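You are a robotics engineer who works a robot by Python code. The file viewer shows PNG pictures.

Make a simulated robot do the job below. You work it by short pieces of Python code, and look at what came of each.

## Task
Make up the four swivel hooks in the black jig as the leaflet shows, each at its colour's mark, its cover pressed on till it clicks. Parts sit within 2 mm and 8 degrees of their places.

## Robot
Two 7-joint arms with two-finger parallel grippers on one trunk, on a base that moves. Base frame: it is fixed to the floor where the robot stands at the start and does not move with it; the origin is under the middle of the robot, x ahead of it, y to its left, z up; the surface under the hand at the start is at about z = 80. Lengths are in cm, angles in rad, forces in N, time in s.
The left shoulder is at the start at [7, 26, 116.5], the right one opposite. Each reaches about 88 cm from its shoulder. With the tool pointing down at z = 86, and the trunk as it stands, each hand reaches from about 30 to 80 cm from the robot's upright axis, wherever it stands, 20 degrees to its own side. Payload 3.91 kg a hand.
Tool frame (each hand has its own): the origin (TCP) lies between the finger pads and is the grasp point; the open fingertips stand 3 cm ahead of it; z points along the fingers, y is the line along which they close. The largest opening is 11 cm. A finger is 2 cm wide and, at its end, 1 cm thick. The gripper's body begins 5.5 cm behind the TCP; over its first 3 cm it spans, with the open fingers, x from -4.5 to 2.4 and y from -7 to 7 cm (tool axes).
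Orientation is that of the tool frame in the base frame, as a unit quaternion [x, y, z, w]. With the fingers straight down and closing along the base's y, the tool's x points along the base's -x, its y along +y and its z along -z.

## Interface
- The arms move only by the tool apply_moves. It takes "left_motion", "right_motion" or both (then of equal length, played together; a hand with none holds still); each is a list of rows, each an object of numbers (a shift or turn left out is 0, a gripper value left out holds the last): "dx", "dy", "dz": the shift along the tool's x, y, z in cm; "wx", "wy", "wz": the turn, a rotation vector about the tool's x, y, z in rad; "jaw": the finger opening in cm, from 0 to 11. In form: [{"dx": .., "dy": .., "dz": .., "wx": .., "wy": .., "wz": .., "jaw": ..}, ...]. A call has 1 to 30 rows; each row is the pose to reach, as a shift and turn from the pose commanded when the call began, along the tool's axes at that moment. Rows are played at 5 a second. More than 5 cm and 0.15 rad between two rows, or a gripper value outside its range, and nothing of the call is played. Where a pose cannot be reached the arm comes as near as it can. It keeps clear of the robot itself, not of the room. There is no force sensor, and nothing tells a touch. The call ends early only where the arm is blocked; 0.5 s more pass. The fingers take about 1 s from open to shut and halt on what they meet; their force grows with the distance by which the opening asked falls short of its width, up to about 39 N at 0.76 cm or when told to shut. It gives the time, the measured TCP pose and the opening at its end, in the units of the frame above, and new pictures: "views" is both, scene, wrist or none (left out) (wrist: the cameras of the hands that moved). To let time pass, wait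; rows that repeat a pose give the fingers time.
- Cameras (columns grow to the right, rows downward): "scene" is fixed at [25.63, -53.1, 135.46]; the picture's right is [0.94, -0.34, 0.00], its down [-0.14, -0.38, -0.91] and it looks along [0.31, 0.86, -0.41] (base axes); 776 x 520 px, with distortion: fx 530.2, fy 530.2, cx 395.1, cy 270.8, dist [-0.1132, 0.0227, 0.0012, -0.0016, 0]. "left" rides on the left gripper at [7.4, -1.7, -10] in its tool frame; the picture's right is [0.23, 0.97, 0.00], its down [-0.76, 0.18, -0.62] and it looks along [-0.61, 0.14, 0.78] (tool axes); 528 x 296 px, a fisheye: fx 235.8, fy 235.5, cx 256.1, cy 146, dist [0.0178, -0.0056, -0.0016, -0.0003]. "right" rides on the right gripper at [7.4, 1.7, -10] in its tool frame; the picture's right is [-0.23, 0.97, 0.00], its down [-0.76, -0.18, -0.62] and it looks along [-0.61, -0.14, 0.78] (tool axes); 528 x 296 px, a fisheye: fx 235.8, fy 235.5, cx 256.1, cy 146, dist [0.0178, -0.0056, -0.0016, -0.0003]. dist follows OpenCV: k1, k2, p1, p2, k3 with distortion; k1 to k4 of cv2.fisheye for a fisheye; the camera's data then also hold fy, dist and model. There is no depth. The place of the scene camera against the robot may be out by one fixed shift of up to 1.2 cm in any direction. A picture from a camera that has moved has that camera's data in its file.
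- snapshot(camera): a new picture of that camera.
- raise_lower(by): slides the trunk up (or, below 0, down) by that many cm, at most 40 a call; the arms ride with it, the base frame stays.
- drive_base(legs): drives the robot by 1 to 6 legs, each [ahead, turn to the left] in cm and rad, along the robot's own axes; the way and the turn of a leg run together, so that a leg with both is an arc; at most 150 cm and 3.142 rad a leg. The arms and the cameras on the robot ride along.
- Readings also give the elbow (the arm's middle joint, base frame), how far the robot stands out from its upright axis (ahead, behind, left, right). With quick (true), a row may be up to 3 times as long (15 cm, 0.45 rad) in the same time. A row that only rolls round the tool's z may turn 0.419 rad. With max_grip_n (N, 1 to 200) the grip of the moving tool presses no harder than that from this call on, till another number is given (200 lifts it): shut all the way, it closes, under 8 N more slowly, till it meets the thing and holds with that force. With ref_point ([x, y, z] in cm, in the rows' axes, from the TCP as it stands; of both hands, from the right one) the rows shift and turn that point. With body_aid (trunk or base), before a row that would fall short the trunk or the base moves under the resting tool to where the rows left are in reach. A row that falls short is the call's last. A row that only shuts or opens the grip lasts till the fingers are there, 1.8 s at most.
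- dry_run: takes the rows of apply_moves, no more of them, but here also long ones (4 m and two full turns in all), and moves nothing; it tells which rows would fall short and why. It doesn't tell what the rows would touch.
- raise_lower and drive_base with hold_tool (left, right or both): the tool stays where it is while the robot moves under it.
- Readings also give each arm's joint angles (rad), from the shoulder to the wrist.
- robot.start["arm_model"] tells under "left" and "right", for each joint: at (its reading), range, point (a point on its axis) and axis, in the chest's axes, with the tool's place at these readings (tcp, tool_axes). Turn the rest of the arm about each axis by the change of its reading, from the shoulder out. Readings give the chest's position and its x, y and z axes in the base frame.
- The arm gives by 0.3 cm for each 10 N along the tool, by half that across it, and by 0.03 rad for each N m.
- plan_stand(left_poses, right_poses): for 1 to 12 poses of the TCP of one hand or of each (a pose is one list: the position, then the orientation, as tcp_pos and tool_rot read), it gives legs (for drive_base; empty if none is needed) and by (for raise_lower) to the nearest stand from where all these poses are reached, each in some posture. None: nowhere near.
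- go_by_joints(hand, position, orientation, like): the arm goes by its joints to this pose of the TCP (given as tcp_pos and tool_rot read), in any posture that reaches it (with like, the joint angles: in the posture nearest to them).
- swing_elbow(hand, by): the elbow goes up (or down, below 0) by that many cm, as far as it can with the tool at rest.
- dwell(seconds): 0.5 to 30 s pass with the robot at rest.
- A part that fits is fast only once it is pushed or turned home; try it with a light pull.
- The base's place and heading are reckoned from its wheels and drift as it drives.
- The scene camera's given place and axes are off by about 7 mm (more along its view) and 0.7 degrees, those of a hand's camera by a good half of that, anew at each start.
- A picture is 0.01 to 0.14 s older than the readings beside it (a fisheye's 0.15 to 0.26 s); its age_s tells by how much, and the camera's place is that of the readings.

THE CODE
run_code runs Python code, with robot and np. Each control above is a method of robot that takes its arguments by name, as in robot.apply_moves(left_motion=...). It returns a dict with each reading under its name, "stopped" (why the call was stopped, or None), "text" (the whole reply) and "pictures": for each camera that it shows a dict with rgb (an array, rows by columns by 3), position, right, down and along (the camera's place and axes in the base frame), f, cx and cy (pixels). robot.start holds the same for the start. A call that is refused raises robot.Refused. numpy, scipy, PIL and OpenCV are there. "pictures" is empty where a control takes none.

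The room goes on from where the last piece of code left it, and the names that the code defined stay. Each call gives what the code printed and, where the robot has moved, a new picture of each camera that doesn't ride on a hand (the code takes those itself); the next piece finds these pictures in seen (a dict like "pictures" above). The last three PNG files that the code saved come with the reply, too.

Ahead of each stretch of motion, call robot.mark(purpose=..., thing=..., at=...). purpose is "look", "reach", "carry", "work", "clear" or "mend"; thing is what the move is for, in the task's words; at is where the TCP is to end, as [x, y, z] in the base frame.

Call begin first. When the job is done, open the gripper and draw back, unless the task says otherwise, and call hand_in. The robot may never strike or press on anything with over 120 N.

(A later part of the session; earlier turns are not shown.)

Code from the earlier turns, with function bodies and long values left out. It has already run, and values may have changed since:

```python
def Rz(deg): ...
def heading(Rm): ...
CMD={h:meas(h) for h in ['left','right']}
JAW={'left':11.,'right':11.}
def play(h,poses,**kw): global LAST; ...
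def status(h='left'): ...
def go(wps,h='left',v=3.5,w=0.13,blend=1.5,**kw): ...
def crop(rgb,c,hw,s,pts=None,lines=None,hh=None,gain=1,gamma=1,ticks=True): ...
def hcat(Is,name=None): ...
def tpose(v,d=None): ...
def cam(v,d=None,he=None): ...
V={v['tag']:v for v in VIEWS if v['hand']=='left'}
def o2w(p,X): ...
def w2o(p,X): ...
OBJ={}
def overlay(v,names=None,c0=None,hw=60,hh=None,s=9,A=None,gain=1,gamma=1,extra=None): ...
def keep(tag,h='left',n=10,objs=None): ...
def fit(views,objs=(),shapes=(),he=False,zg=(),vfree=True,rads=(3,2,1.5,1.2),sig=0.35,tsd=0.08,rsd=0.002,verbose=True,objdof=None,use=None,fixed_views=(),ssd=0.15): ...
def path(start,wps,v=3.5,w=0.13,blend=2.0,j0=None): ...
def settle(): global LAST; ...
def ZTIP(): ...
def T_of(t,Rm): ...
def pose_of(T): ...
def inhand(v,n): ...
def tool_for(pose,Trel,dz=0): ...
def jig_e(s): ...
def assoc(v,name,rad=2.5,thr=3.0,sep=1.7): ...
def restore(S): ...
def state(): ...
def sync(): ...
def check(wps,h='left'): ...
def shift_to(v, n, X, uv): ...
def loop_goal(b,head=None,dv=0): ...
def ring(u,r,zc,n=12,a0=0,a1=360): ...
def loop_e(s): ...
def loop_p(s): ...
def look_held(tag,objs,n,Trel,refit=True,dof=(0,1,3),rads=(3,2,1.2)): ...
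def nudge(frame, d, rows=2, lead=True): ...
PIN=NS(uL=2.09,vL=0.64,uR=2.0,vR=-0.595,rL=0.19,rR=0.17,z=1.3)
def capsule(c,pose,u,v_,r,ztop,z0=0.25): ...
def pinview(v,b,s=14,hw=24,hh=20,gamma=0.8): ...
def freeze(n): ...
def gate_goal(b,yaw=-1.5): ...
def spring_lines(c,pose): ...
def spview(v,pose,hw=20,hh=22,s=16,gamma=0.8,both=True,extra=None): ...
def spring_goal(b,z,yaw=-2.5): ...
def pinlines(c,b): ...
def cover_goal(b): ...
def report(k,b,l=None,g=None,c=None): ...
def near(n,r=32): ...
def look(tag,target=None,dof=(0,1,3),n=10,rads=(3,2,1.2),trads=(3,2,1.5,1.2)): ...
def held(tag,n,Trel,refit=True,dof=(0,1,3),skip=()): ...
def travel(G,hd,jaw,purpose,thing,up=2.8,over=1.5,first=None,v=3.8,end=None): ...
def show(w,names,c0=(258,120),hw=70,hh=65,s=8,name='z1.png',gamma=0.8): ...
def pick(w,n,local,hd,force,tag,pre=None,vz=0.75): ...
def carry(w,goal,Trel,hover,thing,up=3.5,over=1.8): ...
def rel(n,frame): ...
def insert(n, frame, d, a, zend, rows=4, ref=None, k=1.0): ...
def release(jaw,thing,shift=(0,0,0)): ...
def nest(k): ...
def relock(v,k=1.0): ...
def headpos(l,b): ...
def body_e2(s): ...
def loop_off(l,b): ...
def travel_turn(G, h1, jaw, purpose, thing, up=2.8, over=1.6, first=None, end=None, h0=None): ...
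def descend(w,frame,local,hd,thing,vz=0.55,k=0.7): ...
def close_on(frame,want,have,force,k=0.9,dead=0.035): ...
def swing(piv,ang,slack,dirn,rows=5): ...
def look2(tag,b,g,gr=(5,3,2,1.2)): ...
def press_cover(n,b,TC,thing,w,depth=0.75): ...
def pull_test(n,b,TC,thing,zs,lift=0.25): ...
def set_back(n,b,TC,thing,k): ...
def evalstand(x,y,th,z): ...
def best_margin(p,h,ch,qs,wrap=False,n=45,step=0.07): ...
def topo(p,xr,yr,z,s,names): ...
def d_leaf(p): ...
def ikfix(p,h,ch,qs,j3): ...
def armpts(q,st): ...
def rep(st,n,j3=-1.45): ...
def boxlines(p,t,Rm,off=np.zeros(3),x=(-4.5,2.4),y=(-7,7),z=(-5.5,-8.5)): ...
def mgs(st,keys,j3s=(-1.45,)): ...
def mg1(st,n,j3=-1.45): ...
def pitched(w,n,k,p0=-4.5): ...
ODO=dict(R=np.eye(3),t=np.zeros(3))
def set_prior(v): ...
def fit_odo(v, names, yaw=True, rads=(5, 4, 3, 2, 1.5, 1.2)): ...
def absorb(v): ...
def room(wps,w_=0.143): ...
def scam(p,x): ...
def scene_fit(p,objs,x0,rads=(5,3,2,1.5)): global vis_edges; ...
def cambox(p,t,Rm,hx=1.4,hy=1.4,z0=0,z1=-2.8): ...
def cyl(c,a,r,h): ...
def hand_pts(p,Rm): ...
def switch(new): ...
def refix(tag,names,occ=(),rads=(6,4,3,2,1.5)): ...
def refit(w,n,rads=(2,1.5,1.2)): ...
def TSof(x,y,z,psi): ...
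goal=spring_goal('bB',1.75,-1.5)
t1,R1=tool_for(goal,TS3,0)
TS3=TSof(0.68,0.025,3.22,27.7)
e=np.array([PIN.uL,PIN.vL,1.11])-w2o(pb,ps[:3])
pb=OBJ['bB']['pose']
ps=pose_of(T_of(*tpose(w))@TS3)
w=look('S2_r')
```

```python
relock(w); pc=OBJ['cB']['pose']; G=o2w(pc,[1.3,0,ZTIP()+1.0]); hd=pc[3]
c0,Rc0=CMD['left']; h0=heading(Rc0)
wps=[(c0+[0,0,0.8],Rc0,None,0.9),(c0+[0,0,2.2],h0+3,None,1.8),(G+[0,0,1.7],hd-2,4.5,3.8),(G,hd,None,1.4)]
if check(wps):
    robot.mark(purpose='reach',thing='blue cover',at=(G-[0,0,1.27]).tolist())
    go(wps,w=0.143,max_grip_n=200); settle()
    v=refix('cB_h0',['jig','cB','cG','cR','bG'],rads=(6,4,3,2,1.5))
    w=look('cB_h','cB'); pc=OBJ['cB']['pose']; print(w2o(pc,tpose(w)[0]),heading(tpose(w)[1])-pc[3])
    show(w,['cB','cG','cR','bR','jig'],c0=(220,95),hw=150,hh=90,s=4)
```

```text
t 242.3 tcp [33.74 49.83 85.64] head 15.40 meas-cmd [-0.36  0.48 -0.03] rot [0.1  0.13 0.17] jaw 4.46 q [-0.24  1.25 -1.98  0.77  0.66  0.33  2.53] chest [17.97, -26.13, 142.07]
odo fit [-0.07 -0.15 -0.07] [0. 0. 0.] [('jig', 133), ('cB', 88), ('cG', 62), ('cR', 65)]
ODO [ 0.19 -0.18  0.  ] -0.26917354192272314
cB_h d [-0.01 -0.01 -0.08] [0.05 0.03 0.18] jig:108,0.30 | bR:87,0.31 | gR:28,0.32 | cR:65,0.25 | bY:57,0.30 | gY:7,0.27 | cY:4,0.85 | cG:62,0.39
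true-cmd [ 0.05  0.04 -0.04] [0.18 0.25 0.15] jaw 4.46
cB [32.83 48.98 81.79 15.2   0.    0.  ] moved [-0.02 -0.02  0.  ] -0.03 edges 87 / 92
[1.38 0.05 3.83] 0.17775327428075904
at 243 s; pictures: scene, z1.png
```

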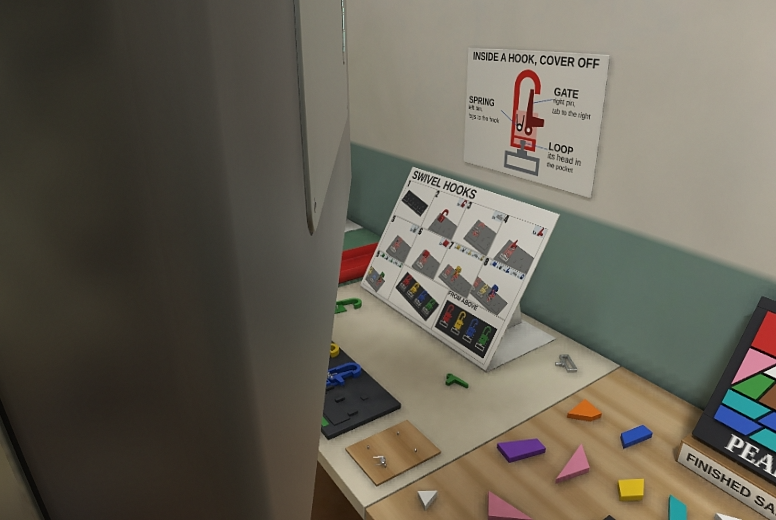

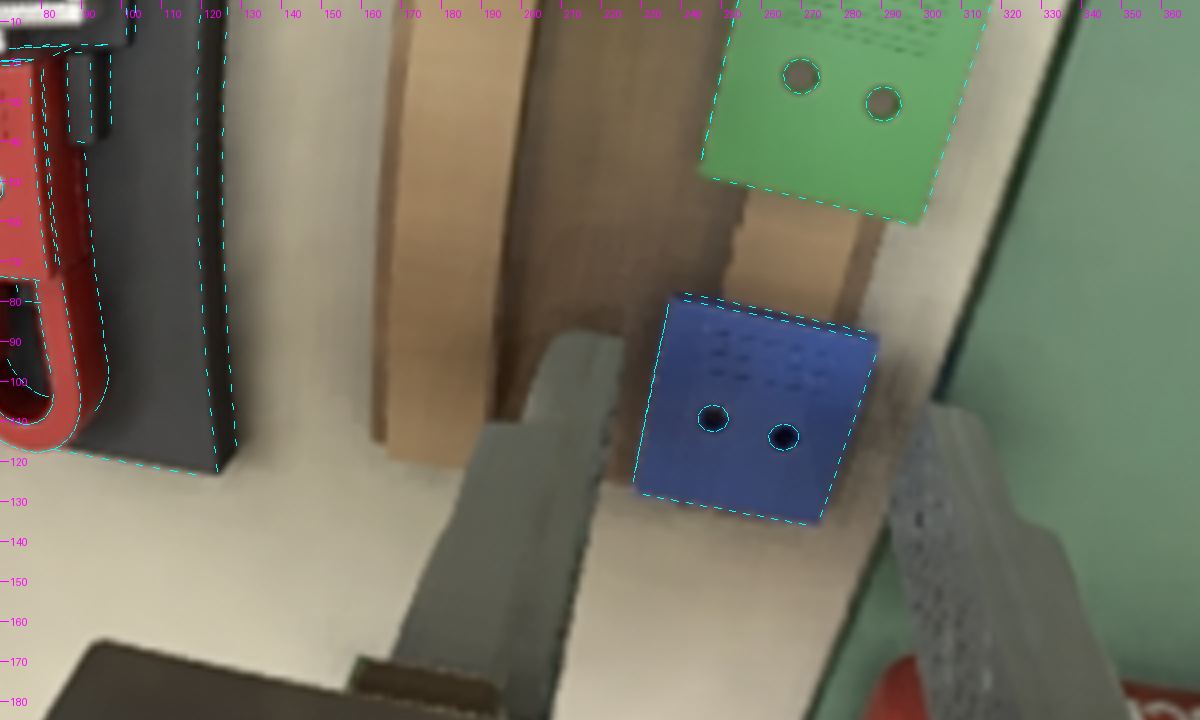

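```python
descend(w,pc,[1.32,0,-0.26],pc[3],'blue cover')
w=look('cB_g','cB'); pc=OBJ['cB']['pose']; have=w2o(pc,tpose(w)[0]); print(have,have[2]-ZTIP(),heading(tpose(w)[1])-pc[3])
a1=overlay(w,['cB'],c0=(262,110),hw=50,hh=45,s=7); a2=crop(V['cY_g']['rgb'],(262,110),50,7,hh=45); hcat([a1,a2]).save('z1.png')
```

```text
t 244.0 tcp [33.73 49.8  84.48] head 15.40 meas-cmd [-0.37  0.47  0.07] rot [0.1  0.13 0.2 ] jaw 4.46 q [-0.26  1.21 -1.95  0.7   0.66  0.35  2.55] chest [17.97, -26.15, 142.07]
cB_g d [ 0.05  0.05 -0.1 ] [0.03 0.05 0.17] jig:105,0.34 | bR:93,0.46 | gR:27,0.21 | cR:66,0.24 | bY:39,0.34 | cG:63,0.38
true-cmd [0.07 0.05 0.02] [0.18 0.25 0.15] jaw 4.46
cB [32.84 48.98 81.79 15.43  0.    0.  ] moved [ 0. -0.  0.] 0.22 edges 84 / 92
[1.39 0.03 2.63] -0.24394053444421626 -0.06795359725936478
at 245 s; pictures: scene, z1.png
```

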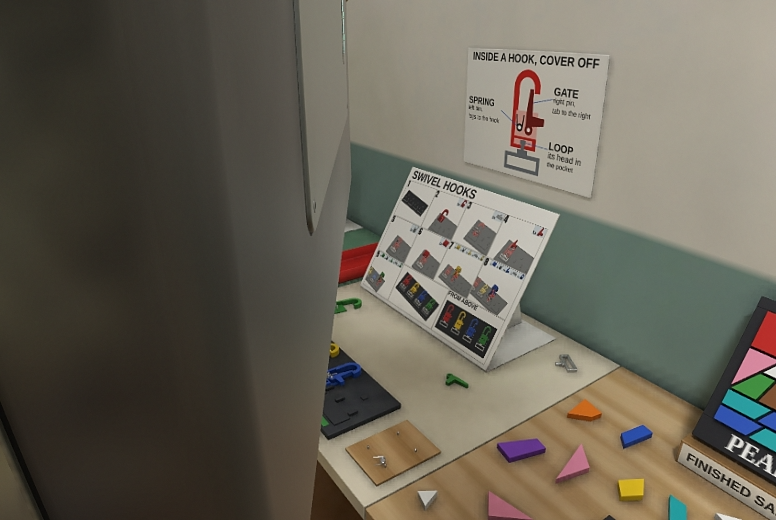

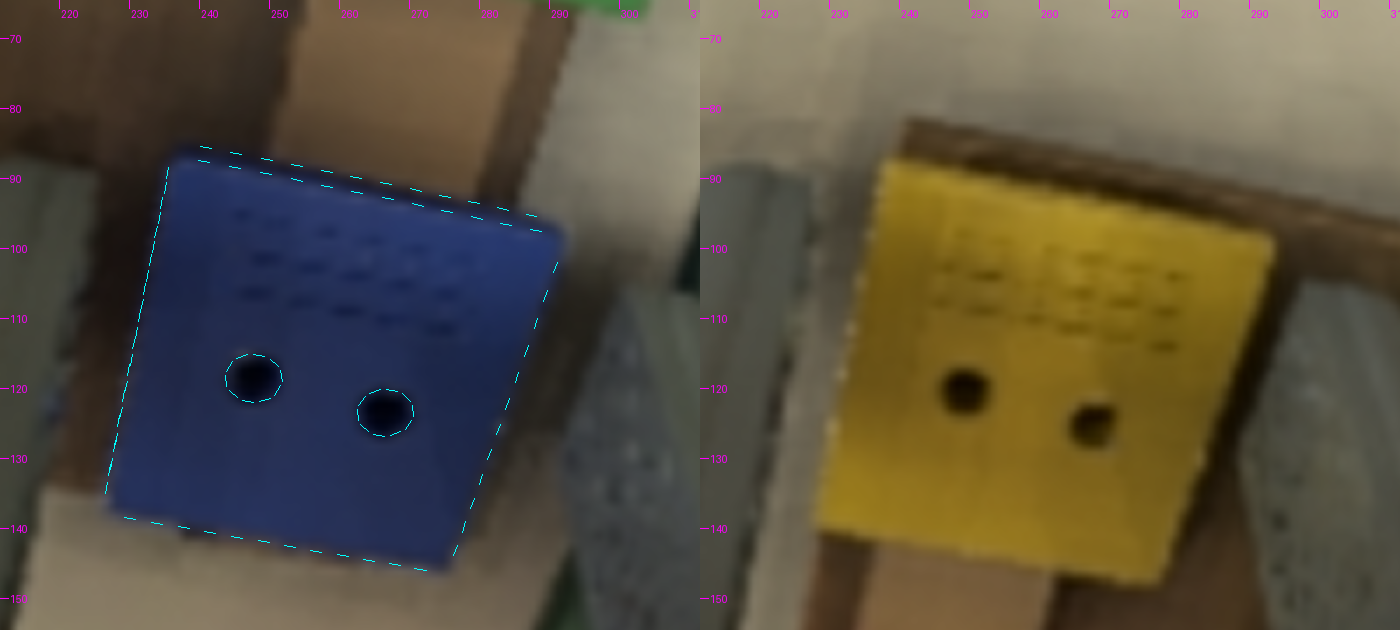

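```python
close_on(pc,have,have,25)
w=look('cB_c','cB'); pc=OBJ['cB']['pose']; have=w2o(pc,tpose(w)[0]); print(have,have[2]-ZTIP(),heading(tpose(w)[1])-pc[3]); TC=inhand(w,'cB'); print(TC)
if 3.2<w['jaw']<3.45:
    ODOC=dict(R=ODO['R'].copy(),t=ODO['t'].copy())
    relock(w); switch(dict(R=Rz(-0.272),t=np.array([0.25,-0.09,0])))
    goal=cover_goal('bB'); t1,R1=tool_for(goal,TC,0.7)
    ok=travel(t1,R1,None,'carry','blue cover',up=2.8,over=1.6,end=t1-[0,0,0.7])
    w=held('cB_p1','cB',TC,skip=('gB',)); goal=cover_goal('bB'); d,a=rel('cB',goal)
    show(w,['cB','bB'],c0=(262,110),hw=70,hh=65,s=7,gamma=0.6)
```

```text
t 245.6 tcp [33.68 49.66 84.51] head 15.17 meas-cmd [-0.42  0.33  0.1 ] rot [-0.2  -0.26 -0.03] jaw 3.31 q [-0.28  1.2  -1.94  0.68  0.67  0.36  2.56] chest [17.96, -26.16, 142.07]
cB_c d [ 0.03  0.08 -0.09] [0.07 0.04 0.18] jig:102,0.38 | bR:89,0.35 | gR:28,0.32 | cR:63,0.26 | bY:37,0.42 | cG:61,0.32
true-cmd [ 0.07  0.11 -0.02] [-0.07 -0.18  0.07] jaw 3.31
cB [32.85 49.06 81.79 15.15  0.    0.  ] moved [0.03 0.08 0.  ] -0.27 edges 53 / 59
[1.38 0.01 2.59] -0.28391690818993265 0.12511947377914368
[[-1.   -0.   -0.    1.39]
 [-0.    1.   -0.   -0.  ]
 [ 0.   -0.   -1.    2.59]
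 [ 0.    0.    0.    1.  ]]
t 248.9 tcp [38.59 20.48 85.8 ] head 15.29 meas-cmd [-0.6   0.11 -0.01] rot [-0.12 -0.08 -0.3 ] jaw 3.31 q [ 0.28  1.42 -1.92  1.93  0.08 -0.51  2.14] chest [17.97, -26.1, 141.92]
cB_p1 d [ 0.05  0.01 -0.06] [0.05 0.02 0.06] jig:409,0.25 | brd:96,0.20 | bR:73,0.30 | gR:42,0.27 | cR:61,0.26 | bY:30,0.48 | bB:74,0.35 | cY:58,0.38 | cG:52,0.12
true-cmd [-0.22 -0.17 -0.03] [ 0.    0.02 -0.43] jaw 3.31
slip in grip [-0.    0.01 -0.  ] [-0.36  0.    0.  ] edges 47 / 59
cB offset from goal [-0.26 -0.08  0.67] yaw -0.78 tilt [0.01 0.01]
at 249 s; pictures: scene, z1.png
```

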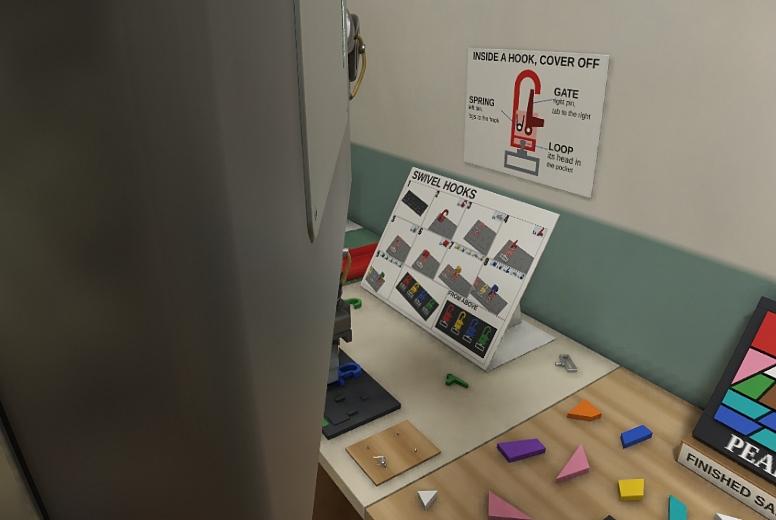

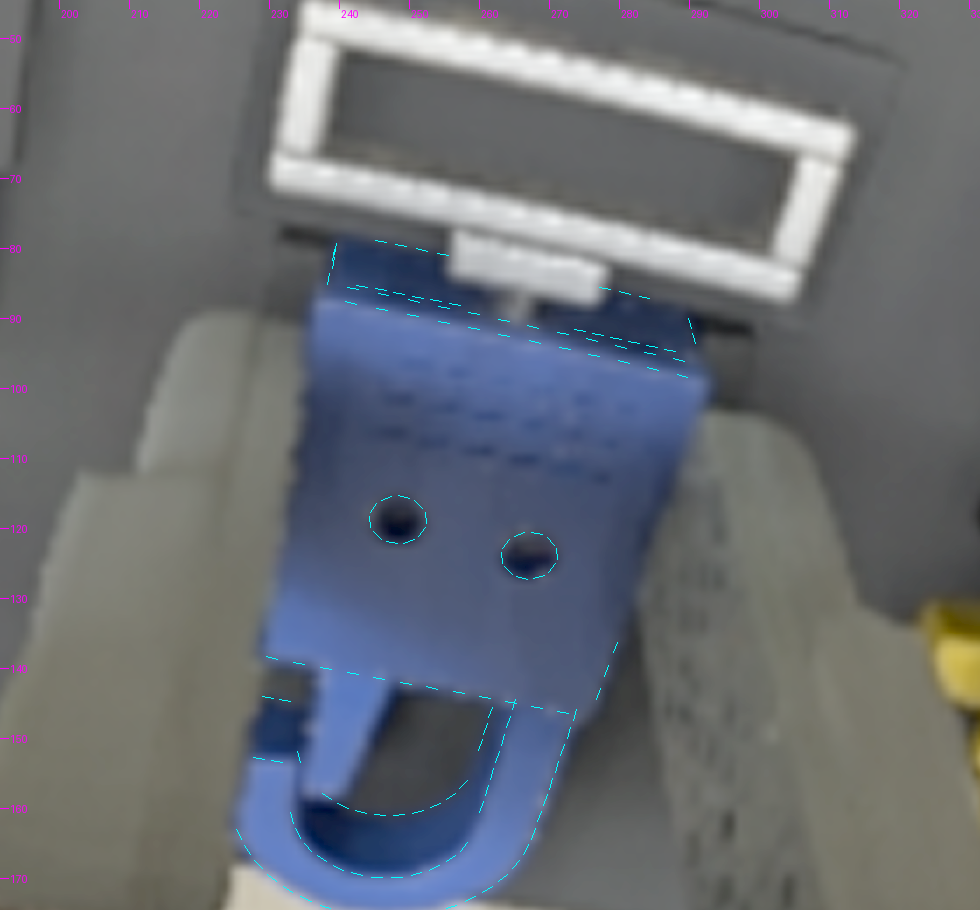

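```python
TC=inhand(w,'cB'); Hc=o2w(OBJ['cB']['pose'],[2.03,0,0]); dh=w2o(goal,Hc)-[2.03,0,0]; print(dh)
robot.mark(purpose='carry',thing='blue cover',at=(CMD['left'][0]-[0,0,d[2]]).tolist())
insert('cB',goal,dh*[0.85,0.85,1],a*0.8,0.40,rows=3,ref=Hc)
w=held('cB_p2','cB',TC,skip=('gB',)); d,a=rel('cB',goal); Hc=o2w(OBJ['cB']['pose'],[2.03,0,0]); dh=w2o(goal,Hc)-[2.03,0,0]; print(dh)
show(w,['cB','bB'],c0=(262,115),hw=55,hh=55,s=8,gamma=0.6)
```

```text
[-0.26 -0.11  0.67]
t 250.2 tcp [38.92 20.61 85.57] head 16.10 meas-cmd [-0.46  0.1   0.03] rot [-0.01 -0.06 -0.11] jaw 3.31 q [ 0.28  1.42 -1.91  1.93  0.07 -0.5   2.16] chest [17.99, -26.12, 141.92]
cB_p2 d [-0.06  0.02  0.02] [ 0.04  0.06 -0.  ] jig:415,0.27 | brd:95,0.19 | bR:73,0.26 | gR:41,0.23 | cR:61,0.38 | bY:29,0.28 | bB:82,0.47 | cY:53,0.43 | cG:50,0.12
true-cmd [-0.14 -0.19  0.09] [-0.    0.04 -0.33] jaw 3.31
slip in grip [ 0.   -0.01  0.  ] [0.21 0.   0.  ] edges 47 / 59
cB offset from goal [ 0.03 -0.06  0.52] yaw 0.15 tilt [0.01 0.04]
[ 0.03 -0.06  0.52]
at 251 s; pictures: scene, z1.png
```

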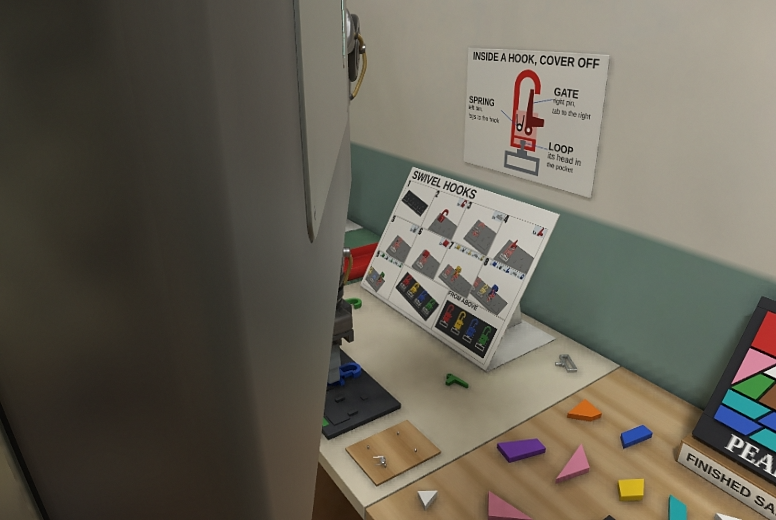

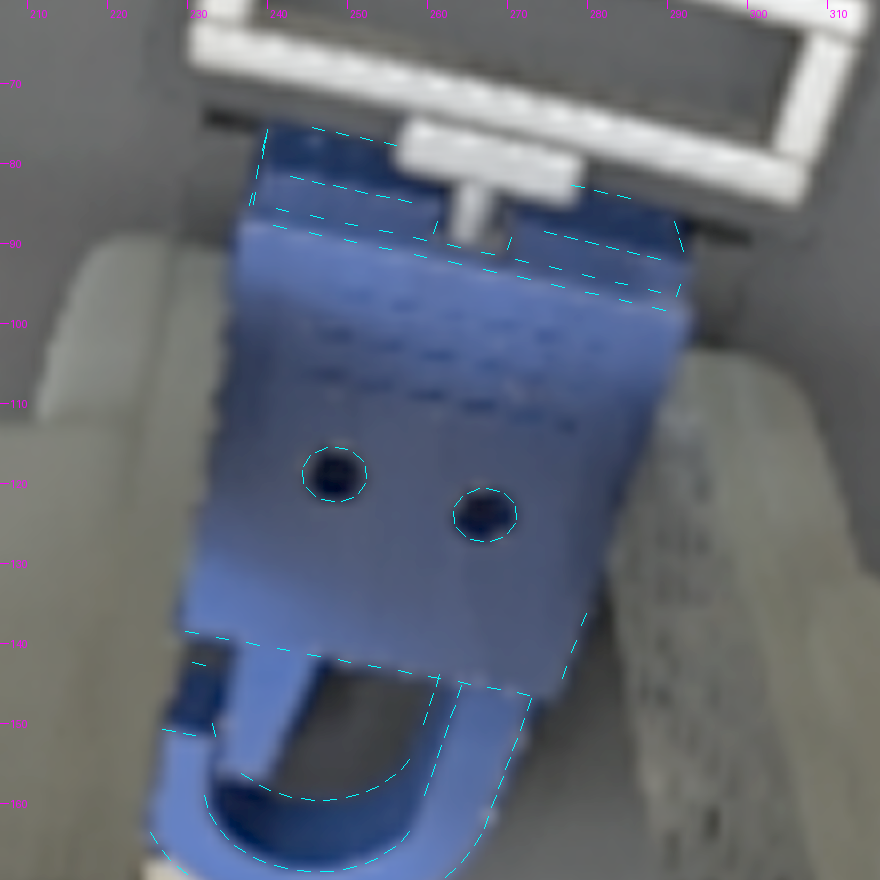

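```python
insert('cB',goal,dh+[0.005,0,0],0,0.05,rows=4,ref=Hc)
w=held('cB_p2b','cB',TC,skip=('gB',)); d,a=rel('cB',goal)
show(w,['cB','bB'],c0=(262,115),hw=55,hh=55,s=8,gamma=0.6)
```

```text
t 251.7 tcp [38.72 20.55 85.26] head 16.10 meas-cmd [-0.61 -0.01  0.19] rot [-0.01 -0.06 -0.11] jaw 3.31 q [ 0.27  1.41 -1.91  1.92  0.08 -0.5   2.16] chest [17.97, -26.15, 141.93]
cB_p2b d [-0.02  0.    0.08] [-0.04  0.02  0.06] jig:411,0.24 | brd:91,0.18 | bR:70,0.34 | gR:42,0.24 | cR:62,0.38 | bY:28,0.53 | bB:67,0.35 | cY:61,0.41 | cG:47,0.13
true-cmd [-0.19 -0.22  0.19] [-0.02 -0.01 -0.33] jaw 3.31
slip in grip [0. 0. 0.] [0.02 0.   0.  ] edges 43 / 59
cB offset from goal [-0.06 -0.01  0.14] yaw -0.03 tilt [-0.02 -0.  ]
at 252 s; pictures: scene, z1.png
```

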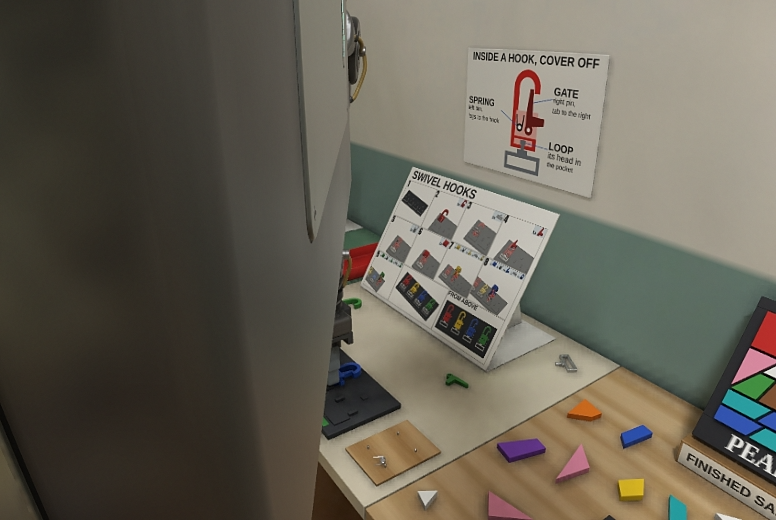

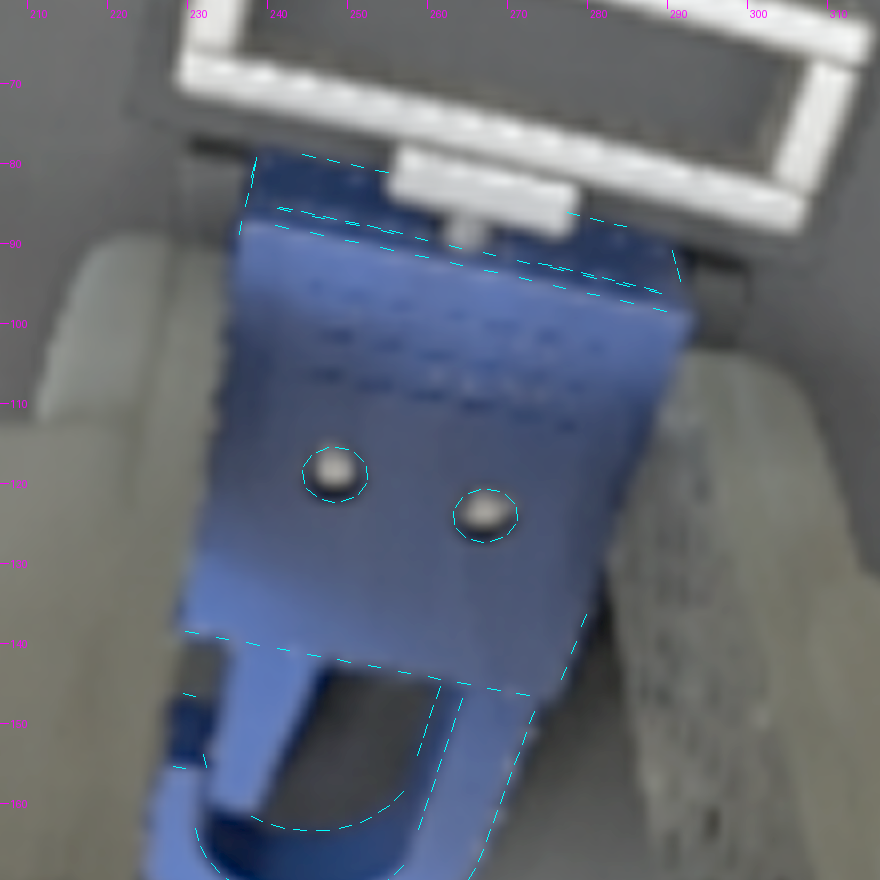

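```python
w,zs=press_cover('cB','bB',TC,'blue cover',w,depth=0.82)
w=pull_test('cB','bB',TC,'blue cover',zs,lift=0.06)
hcat([crop(V[t]['rgb'],(262,117),38,6,hh=66,gamma=0.6) for t in ('cB_p2b','cB_p3','cB_p4')]).save('z1.png')
```

```text
t 253.2 tcp [38.82 20.57 85.16] head 16.10 meas-cmd [-0.51  0.01  0.87] rot [ 0.25 -0.25 -0.11] jaw 3.25 q [ 0.27  1.4  -1.91  1.91  0.08 -0.5   2.16] chest [17.9, -26.48, 141.87]
cB_p3 d [-0.06  0.01  0.01] [0.01 0.03 0.01] jig:403,0.27 | brd:94,0.23 | bR:74,0.29 | gR:42,0.26 | cR:61,0.25 | bY:25,0.47 | bB:72,0.32 | cY:62,0.50 | cG:46,0.12
true-cmd [-0.22 -0.23  0.88] [ 0.27 -0.15 -0.29] jaw 3.25
slip in grip [ 0.04 -0.   -0.  ] [0.07 0.   0.  ] edges 44 / 59
cB offset from goal [-0.05 -0.    0.05] yaw 0.05 tilt [ 0.22 -0.21]
t 254.6 tcp [38.82 20.59 85.2 ] head 16.10 meas-cmd [-0.51  0.03  0.03] rot [ 0.09  0.07 -0.11] jaw 3.25 q [ 0.27  1.41 -1.91  1.91  0.07 -0.5   2.16] chest [18.06, -26.14, 141.84]
cB_p4 d [-0.07 -0.02  0.01] [-0.01 -0.01  0.02] jig:403,0.25 | brd:92,0.19 | bR:75,0.35 | gR:39,0.11 | cR:62,0.30 | bY:26,0.47 | cY:60,0.43 | cG:46,0.09
true-cmd [-0.22 -0.22  0.04] [ 0.    0.03 -0.33] jaw 3.25
slip in grip [ 0.03 -0.02  0.  ] [0.42 0.   0.  ] edges 44 / 59
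cB offset from goal [-0.06 -0.01  0.1 ] yaw 0.36 tilt [0.01 0.03]
at 255 s; pictures: scene, z1.png
```

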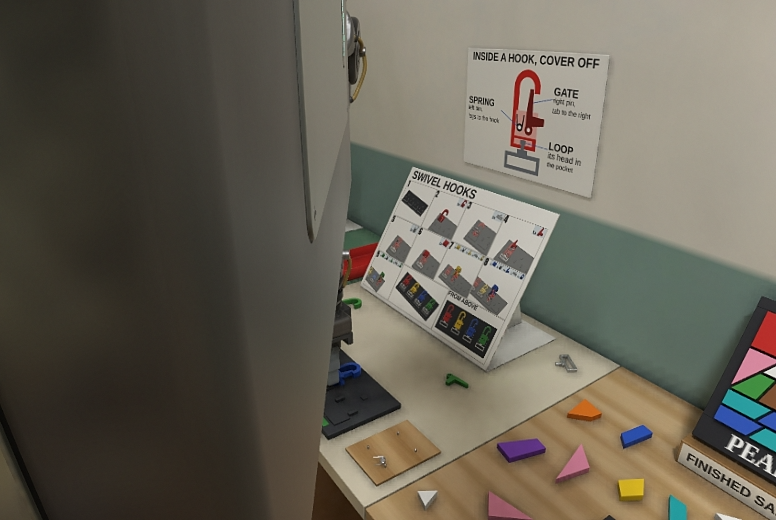

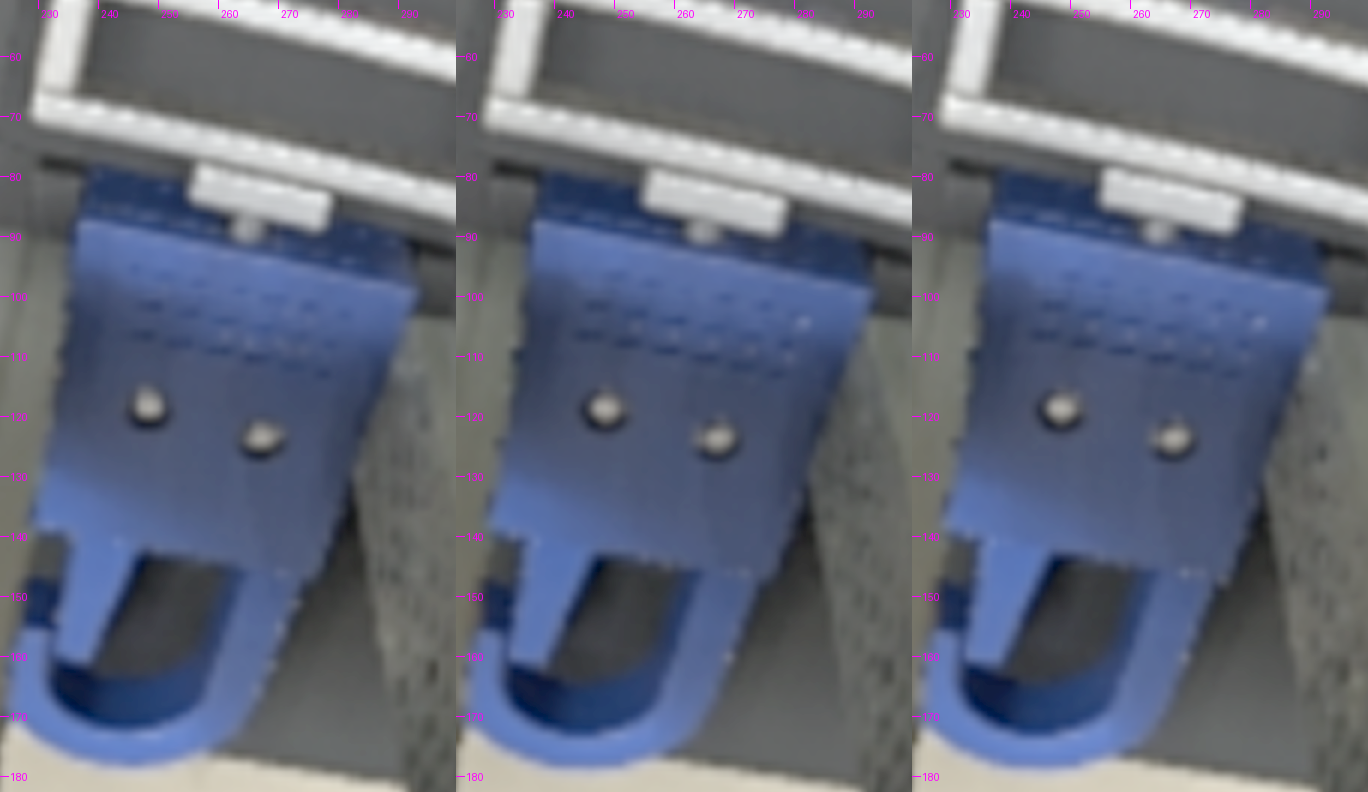

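```python
robot.mark(purpose='work',thing='blue cover',at=(CMD['left'][0]+[0,0,0.17]).tolist())
nudge(goal,[0,0,0.17],rows=2); settle()
w=held('cB_p4b','cB',TC,skip=('gB','bB')); d,a=rel('cB',goal)
hcat([crop(V[t]['rgb'],(262,117),45,7,hh=66,gamma=0.6) for t in ('cB_p3','cB_p4b')]).save('z1.png')
```

```text
t 255.9 tcp [38.83 20.69 85.35] head 16.10 meas-cmd [-0.5   0.13  0.01] rot [ 0.1  -0.04 -0.11] jaw 3.25 q [ 0.27  1.41 -1.91  1.92  0.08 -0.5   2.16] chest [18.06, -26.13, 141.87]
cB_p4b d [-0.05  0.    0.03] [-0.01 -0.01  0.  ] jig:401,0.24 | brd:94,0.21 | bR:74,0.31 | gR:40,0.17 | cR:61,0.37 | bY:29,0.51 | cY:59,0.47 | cG:52,0.09
true-cmd [-0.21 -0.18  0.06] [ 0.01  0.03 -0.33] jaw 3.25
slip in grip [ 0.03 -0.02  0.  ] [0.44 0.   0.  ] edges 44 / 59
cB offset from goal [-0.04  0.02  0.3 ] yaw 0.38 tilt [0.01 0.02]
at 257 s; pictures: scene, z1.png
```

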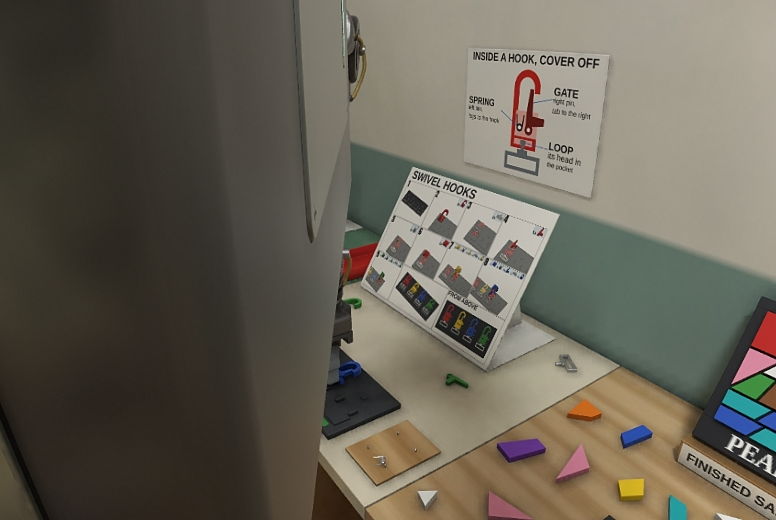

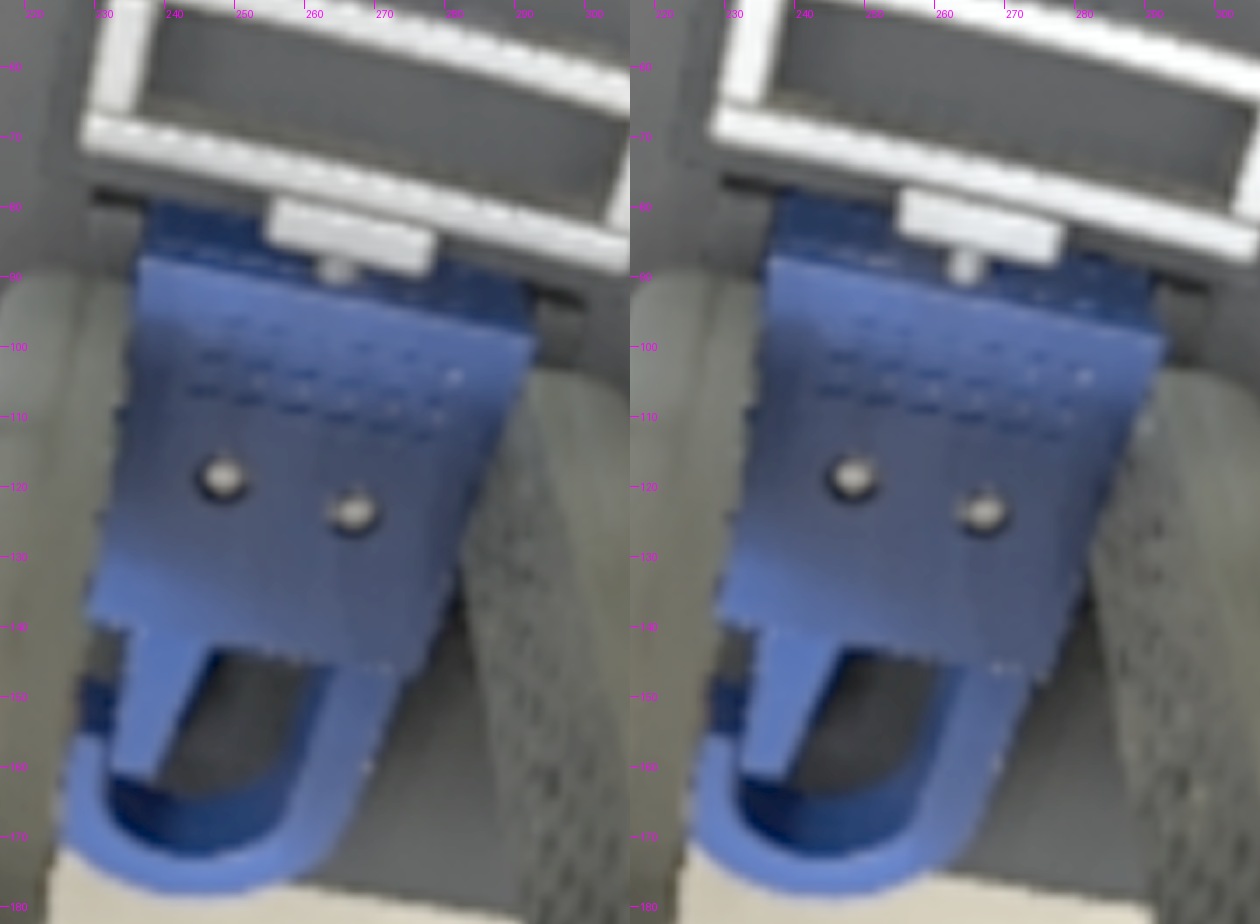

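```python
robot.mark(purpose='carry',thing='blue hook',at=(CMD['left'][0]-[0,0,0.24]).tolist())
nudge(goal,[-0.01,0,-0.24],rows=2); settle()
w=held('cB_p5','cB',TC,skip=('gB','bB')); d,a=rel('cB',goal)
if d[2]<0.15:
    release(4.7,'blue hook')
    OBJ['bB']['pose'][:3]=o2w(OBJ['bB']['pose'],[-0.04,0,0]); OBJ['gB']['pose']=gate_goal('bB',-1.2)
    OBJ['cB']['pose']=cover_goal('bB').copy(); OBJ['cB']['zg']=None
    w=look2('B_done','cB','bB',gr=(3,2,1.5,1.2)); report(2,'bB','l2','gB','cB')
show(w,['cB','bB'],c0=(262,115),hw=70,hh=75,s=7,gamma=0.6)
```

```text
t 257.1 tcp [38.86 20.77 85.22] head 16.10 meas-cmd [-0.46  0.21  0.12] rot [ 0.09  0.07 -0.11] jaw 3.25 q [ 0.27  1.41 -1.91  1.91  0.08 -0.5   2.16] chest [18.06, -26.13, 141.87]
cB_p5 d [-0.03 -0.01  0.01] [-0.03 -0.01  0.01] jig:411,0.26 | brd:95,0.25 | bR:73,0.28 | gR:42,0.23 | cR:59,0.39 | bY:28,0.49 | cY:61,0.48 | cG:45,0.11
true-cmd [-0.19 -0.17  0.13] [-0.02  0.04 -0.33] jaw 3.25
slip in grip [ 0.03 -0.01  0.  ] [0.35 0.   0.  ] edges 44 / 59
cB offset from goal [-0.03  0.03  0.13] yaw 0.29 tilt [-0.01  0.04]
t 258.5 tcp [38.88 20.81 85.17] head 16.10 meas-cmd [-0.44  0.25  0.07] rot [ 0.09  0.07 -0.11] jaw 4.68 q [ 0.27  1.41 -1.91  1.91  0.07 -0.5   2.16] chest [18.06, -26.13, 141.87]
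B_done d [-0.03 -0.01  0.01] [-0.03 -0.01  0.01] jig:411,0.22 | brd:93,0.23 | bR:72,0.32 | gR:42,0.31 | cR:59,0.38 | bY:12,0.86 | cY:53,0.46 | cG:46,0.08 | gB:17,0.77
cB edges 67 / 68
bB edges 53 / 54
body in nest [0.02 0.02 0.  ] -0.3
loop head [ 0.65 -0.08  0.25] -0.2
gate [ 1.95 -0.67  0.3 ] -0.8
cover [ 0.01 -0.02  1.37] 0.8
at 259 s; pictures: scene, z1.png
```

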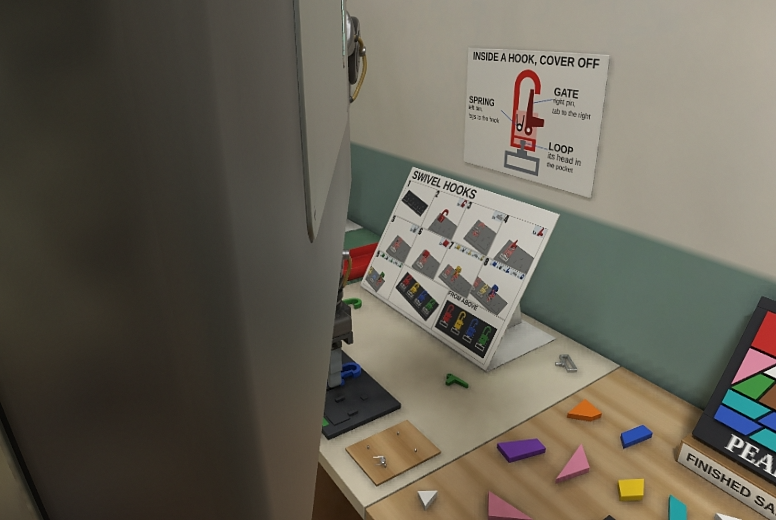

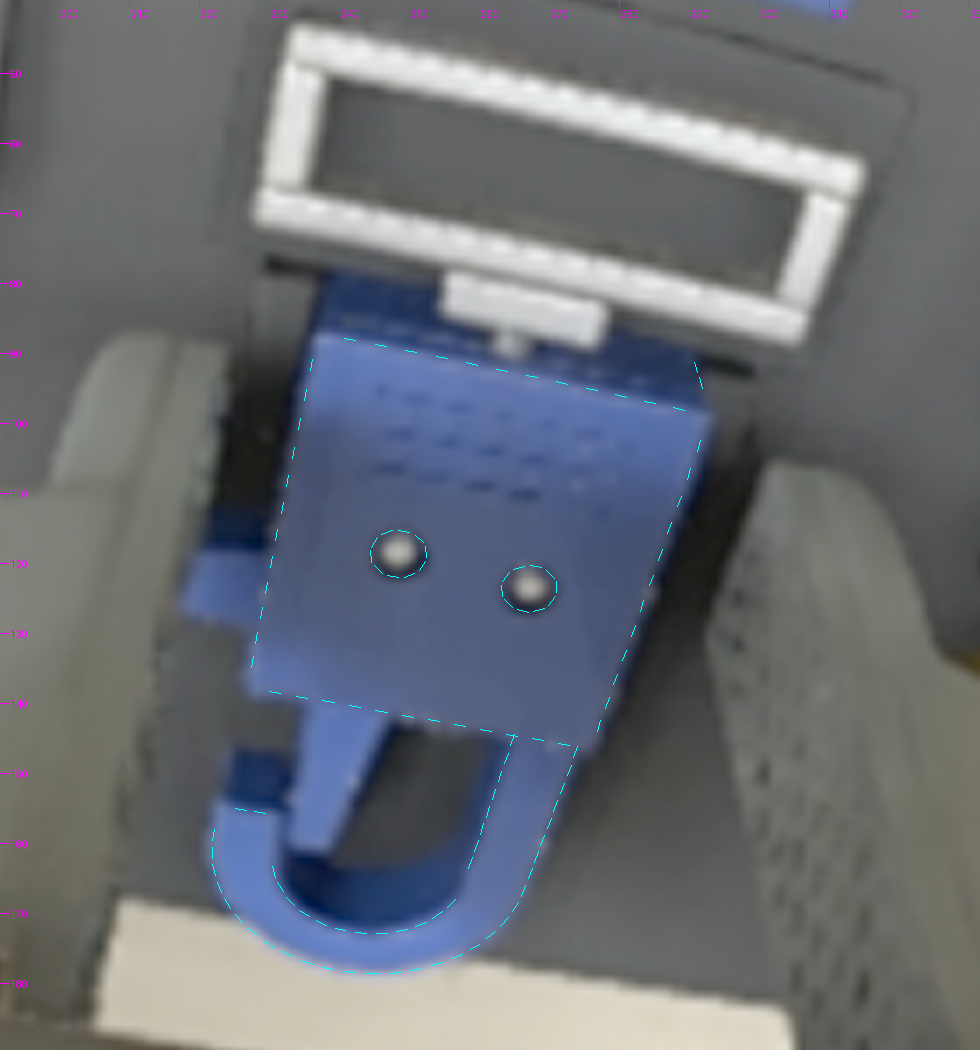

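```python
relock(w); switch(dict(R=Rz(-0.27),t=np.array([0.2,-0.14,0]))); p=OBJ['bG']['pose']
OBJ['gB']['pose']=gate_goal('bB',-1.2)
G=o2w(p,[0.65,0,2.2+ZTIP()]); c0,Rc0=CMD['left']
wps=[(c0+[0,0,1.0],Rc0,None,1.0),(c0+[0,0,2.2],Rc0,None,1.8),(G+[0,0,1.8],p[3],4.3,3.8),(G,p[3],None,1.5)]
room(wps)
if check(wps):
    robot.mark(purpose='reach',thing='green body',at=(G-[0,0,1.6]).tolist())
    go(wps,max_grip_n=200); settle()
    v=refix('bG_h0',['jig','bG','bR','cR'],rads=(6,4,3,2,1.5))
    w=look('bG_h','bG'); p=OBJ['bG']['pose']; print(w2o(p,tpose(w)[0]),heading(tpose(w)[1])-p[3])
    show(w,['bG','jig','bR'],c0=(200,100),hw=150,hh=95,s=4)
```

```text
leaflet [21.  19.3 17.7 16.  14.4 12.9 12.1 11.9] min 11.9 wall min 28.0
t 261.9 tcp [45.31 46.8  85.3 ] head 7.45 meas-cmd [-0.3   0.46  0.02] rot [-0.24  0.1   0.24] jaw 4.27 q [ 0.12  1.36 -1.86  0.95  0.18  0.41  2.12] chest [18.06, -26.15, 141.87]
odo fit [-0.15  0.08 -0.07] [ 0.  0. -0.] [('jig', 31), ('bG', 196)]
ODO [ 0.05 -0.06  0.  ] -0.27121161709959996
bG_h d [-0.03  0.11 -0.15] [ 0.05 -0.   -0.01] jig:30,0.11 | bY:12,0.55
true-cmd [-0.08  0.21 -0.1 ] [-0.21  0.08 -0.01] jaw 4.27
bG [44.89 46.36 80.21  7.16  0.    0.  ] moved [-0.07  0.11  0.  ] -0.06 edges 195 / 199
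[0.66 0.11 4.97] 0.04619765225296213
at 262 s; pictures: scene, z1.png
```

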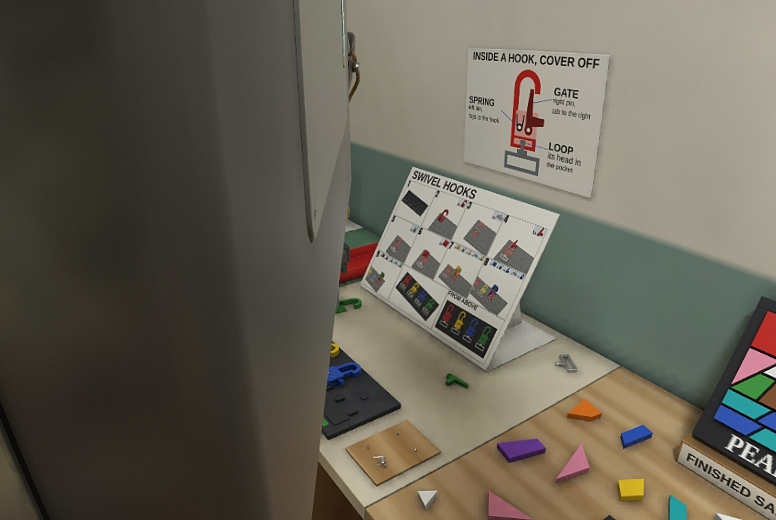

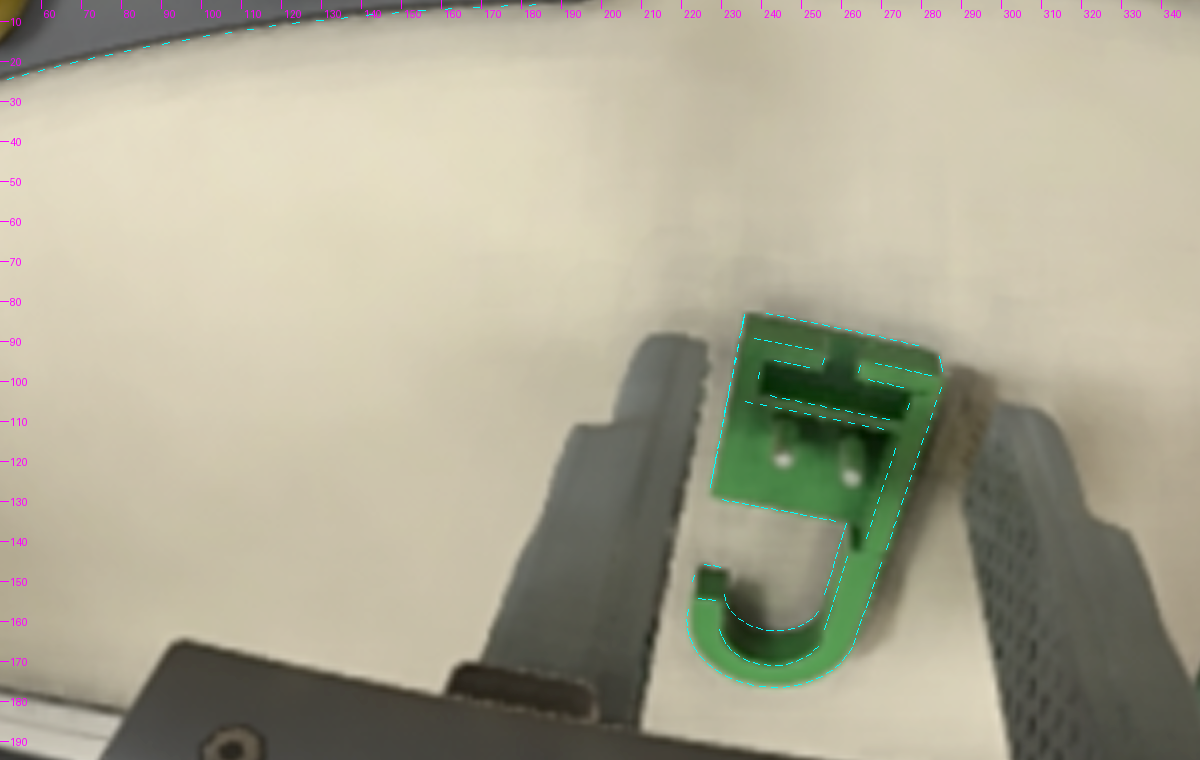

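```python
w['objs']=['jig','bG']; fit([w],objs=['bG'],rads=(2,1.5,1.2),tsd=0.12); p=OBJ['bG']['pose']; print(w2o(p,tpose(w)[0]))
relock(w); G=o2w(p,[0.65,0,0.68+ZTIP()]); c0=CMD['left'][0]; dz=c0[2]-G[2]
robot.mark(purpose='reach',thing='green body',at=G.tolist())
ps=path(CMD['left'],[(G+[0,0,dz*0.65],p[3],None,0.6),(G,p[3],None,0.75)],blend=1.2,j0=JAW['left']); ps.append((ps[-1][0],ps[-1][1],0.0))
play('left',ps,max_grip_n=16); status(); settle()
freeze('bG'); w=keep('bG_c',objs=['jig','bG'],n=10); w['occ']=[]
fit([w],objs=['bG'],rads=(3,2,1.5,1.2),tsd=0.12); TB=inhand(w,'bG'); print(TB,w['jaw'])
hcat([overlay(w,['bG'],c0=(258,135),hw=45,hh=62,s=7),crop(V['bB_c']['rgb'],(258,135),45,7,hh=62)]).save('z1.png')
```

```text
bG_h d [ 0.    0.   -0.11] [ 0.01  0.03 -0.03] jig:30,0.13 | bG:196,0.25
bG [44.948 46.253 80.208  7.19   0.     0.   ] sd [0.038 0.117 0.    0.171 0.    0.   ]
[0.64 0.11 5.02]
t 264.6 tcp [45.25 46.68 83.75] head 7.45 meas-cmd [-0.34  0.35 -0.01] rot [ 0.12 -0.11  0.26] jaw 3.35 q [ 0.1   1.32 -1.85  0.9   0.18  0.41  2.13] chest [18.06, -26.14, 141.87]
bG_c d [0.1  0.03 0.07] [ 0.01 -0.01 -0.01] jig:27,0.10 | bG:142,0.30
bG [44.977 46.287 80.208  8.021  0.     0.   ] sd [0.039 0.118 0.    0.238 0.    0.   ]
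[[-1.    0.02 -0.    0.69]
 [ 0.02  1.    0.   -0.04]
 [ 0.    0.   -1.    3.6 ]
 [ 0.    0.    0.    1.  ]] 3.32
at 265 s; pictures: scene, z1.png
```

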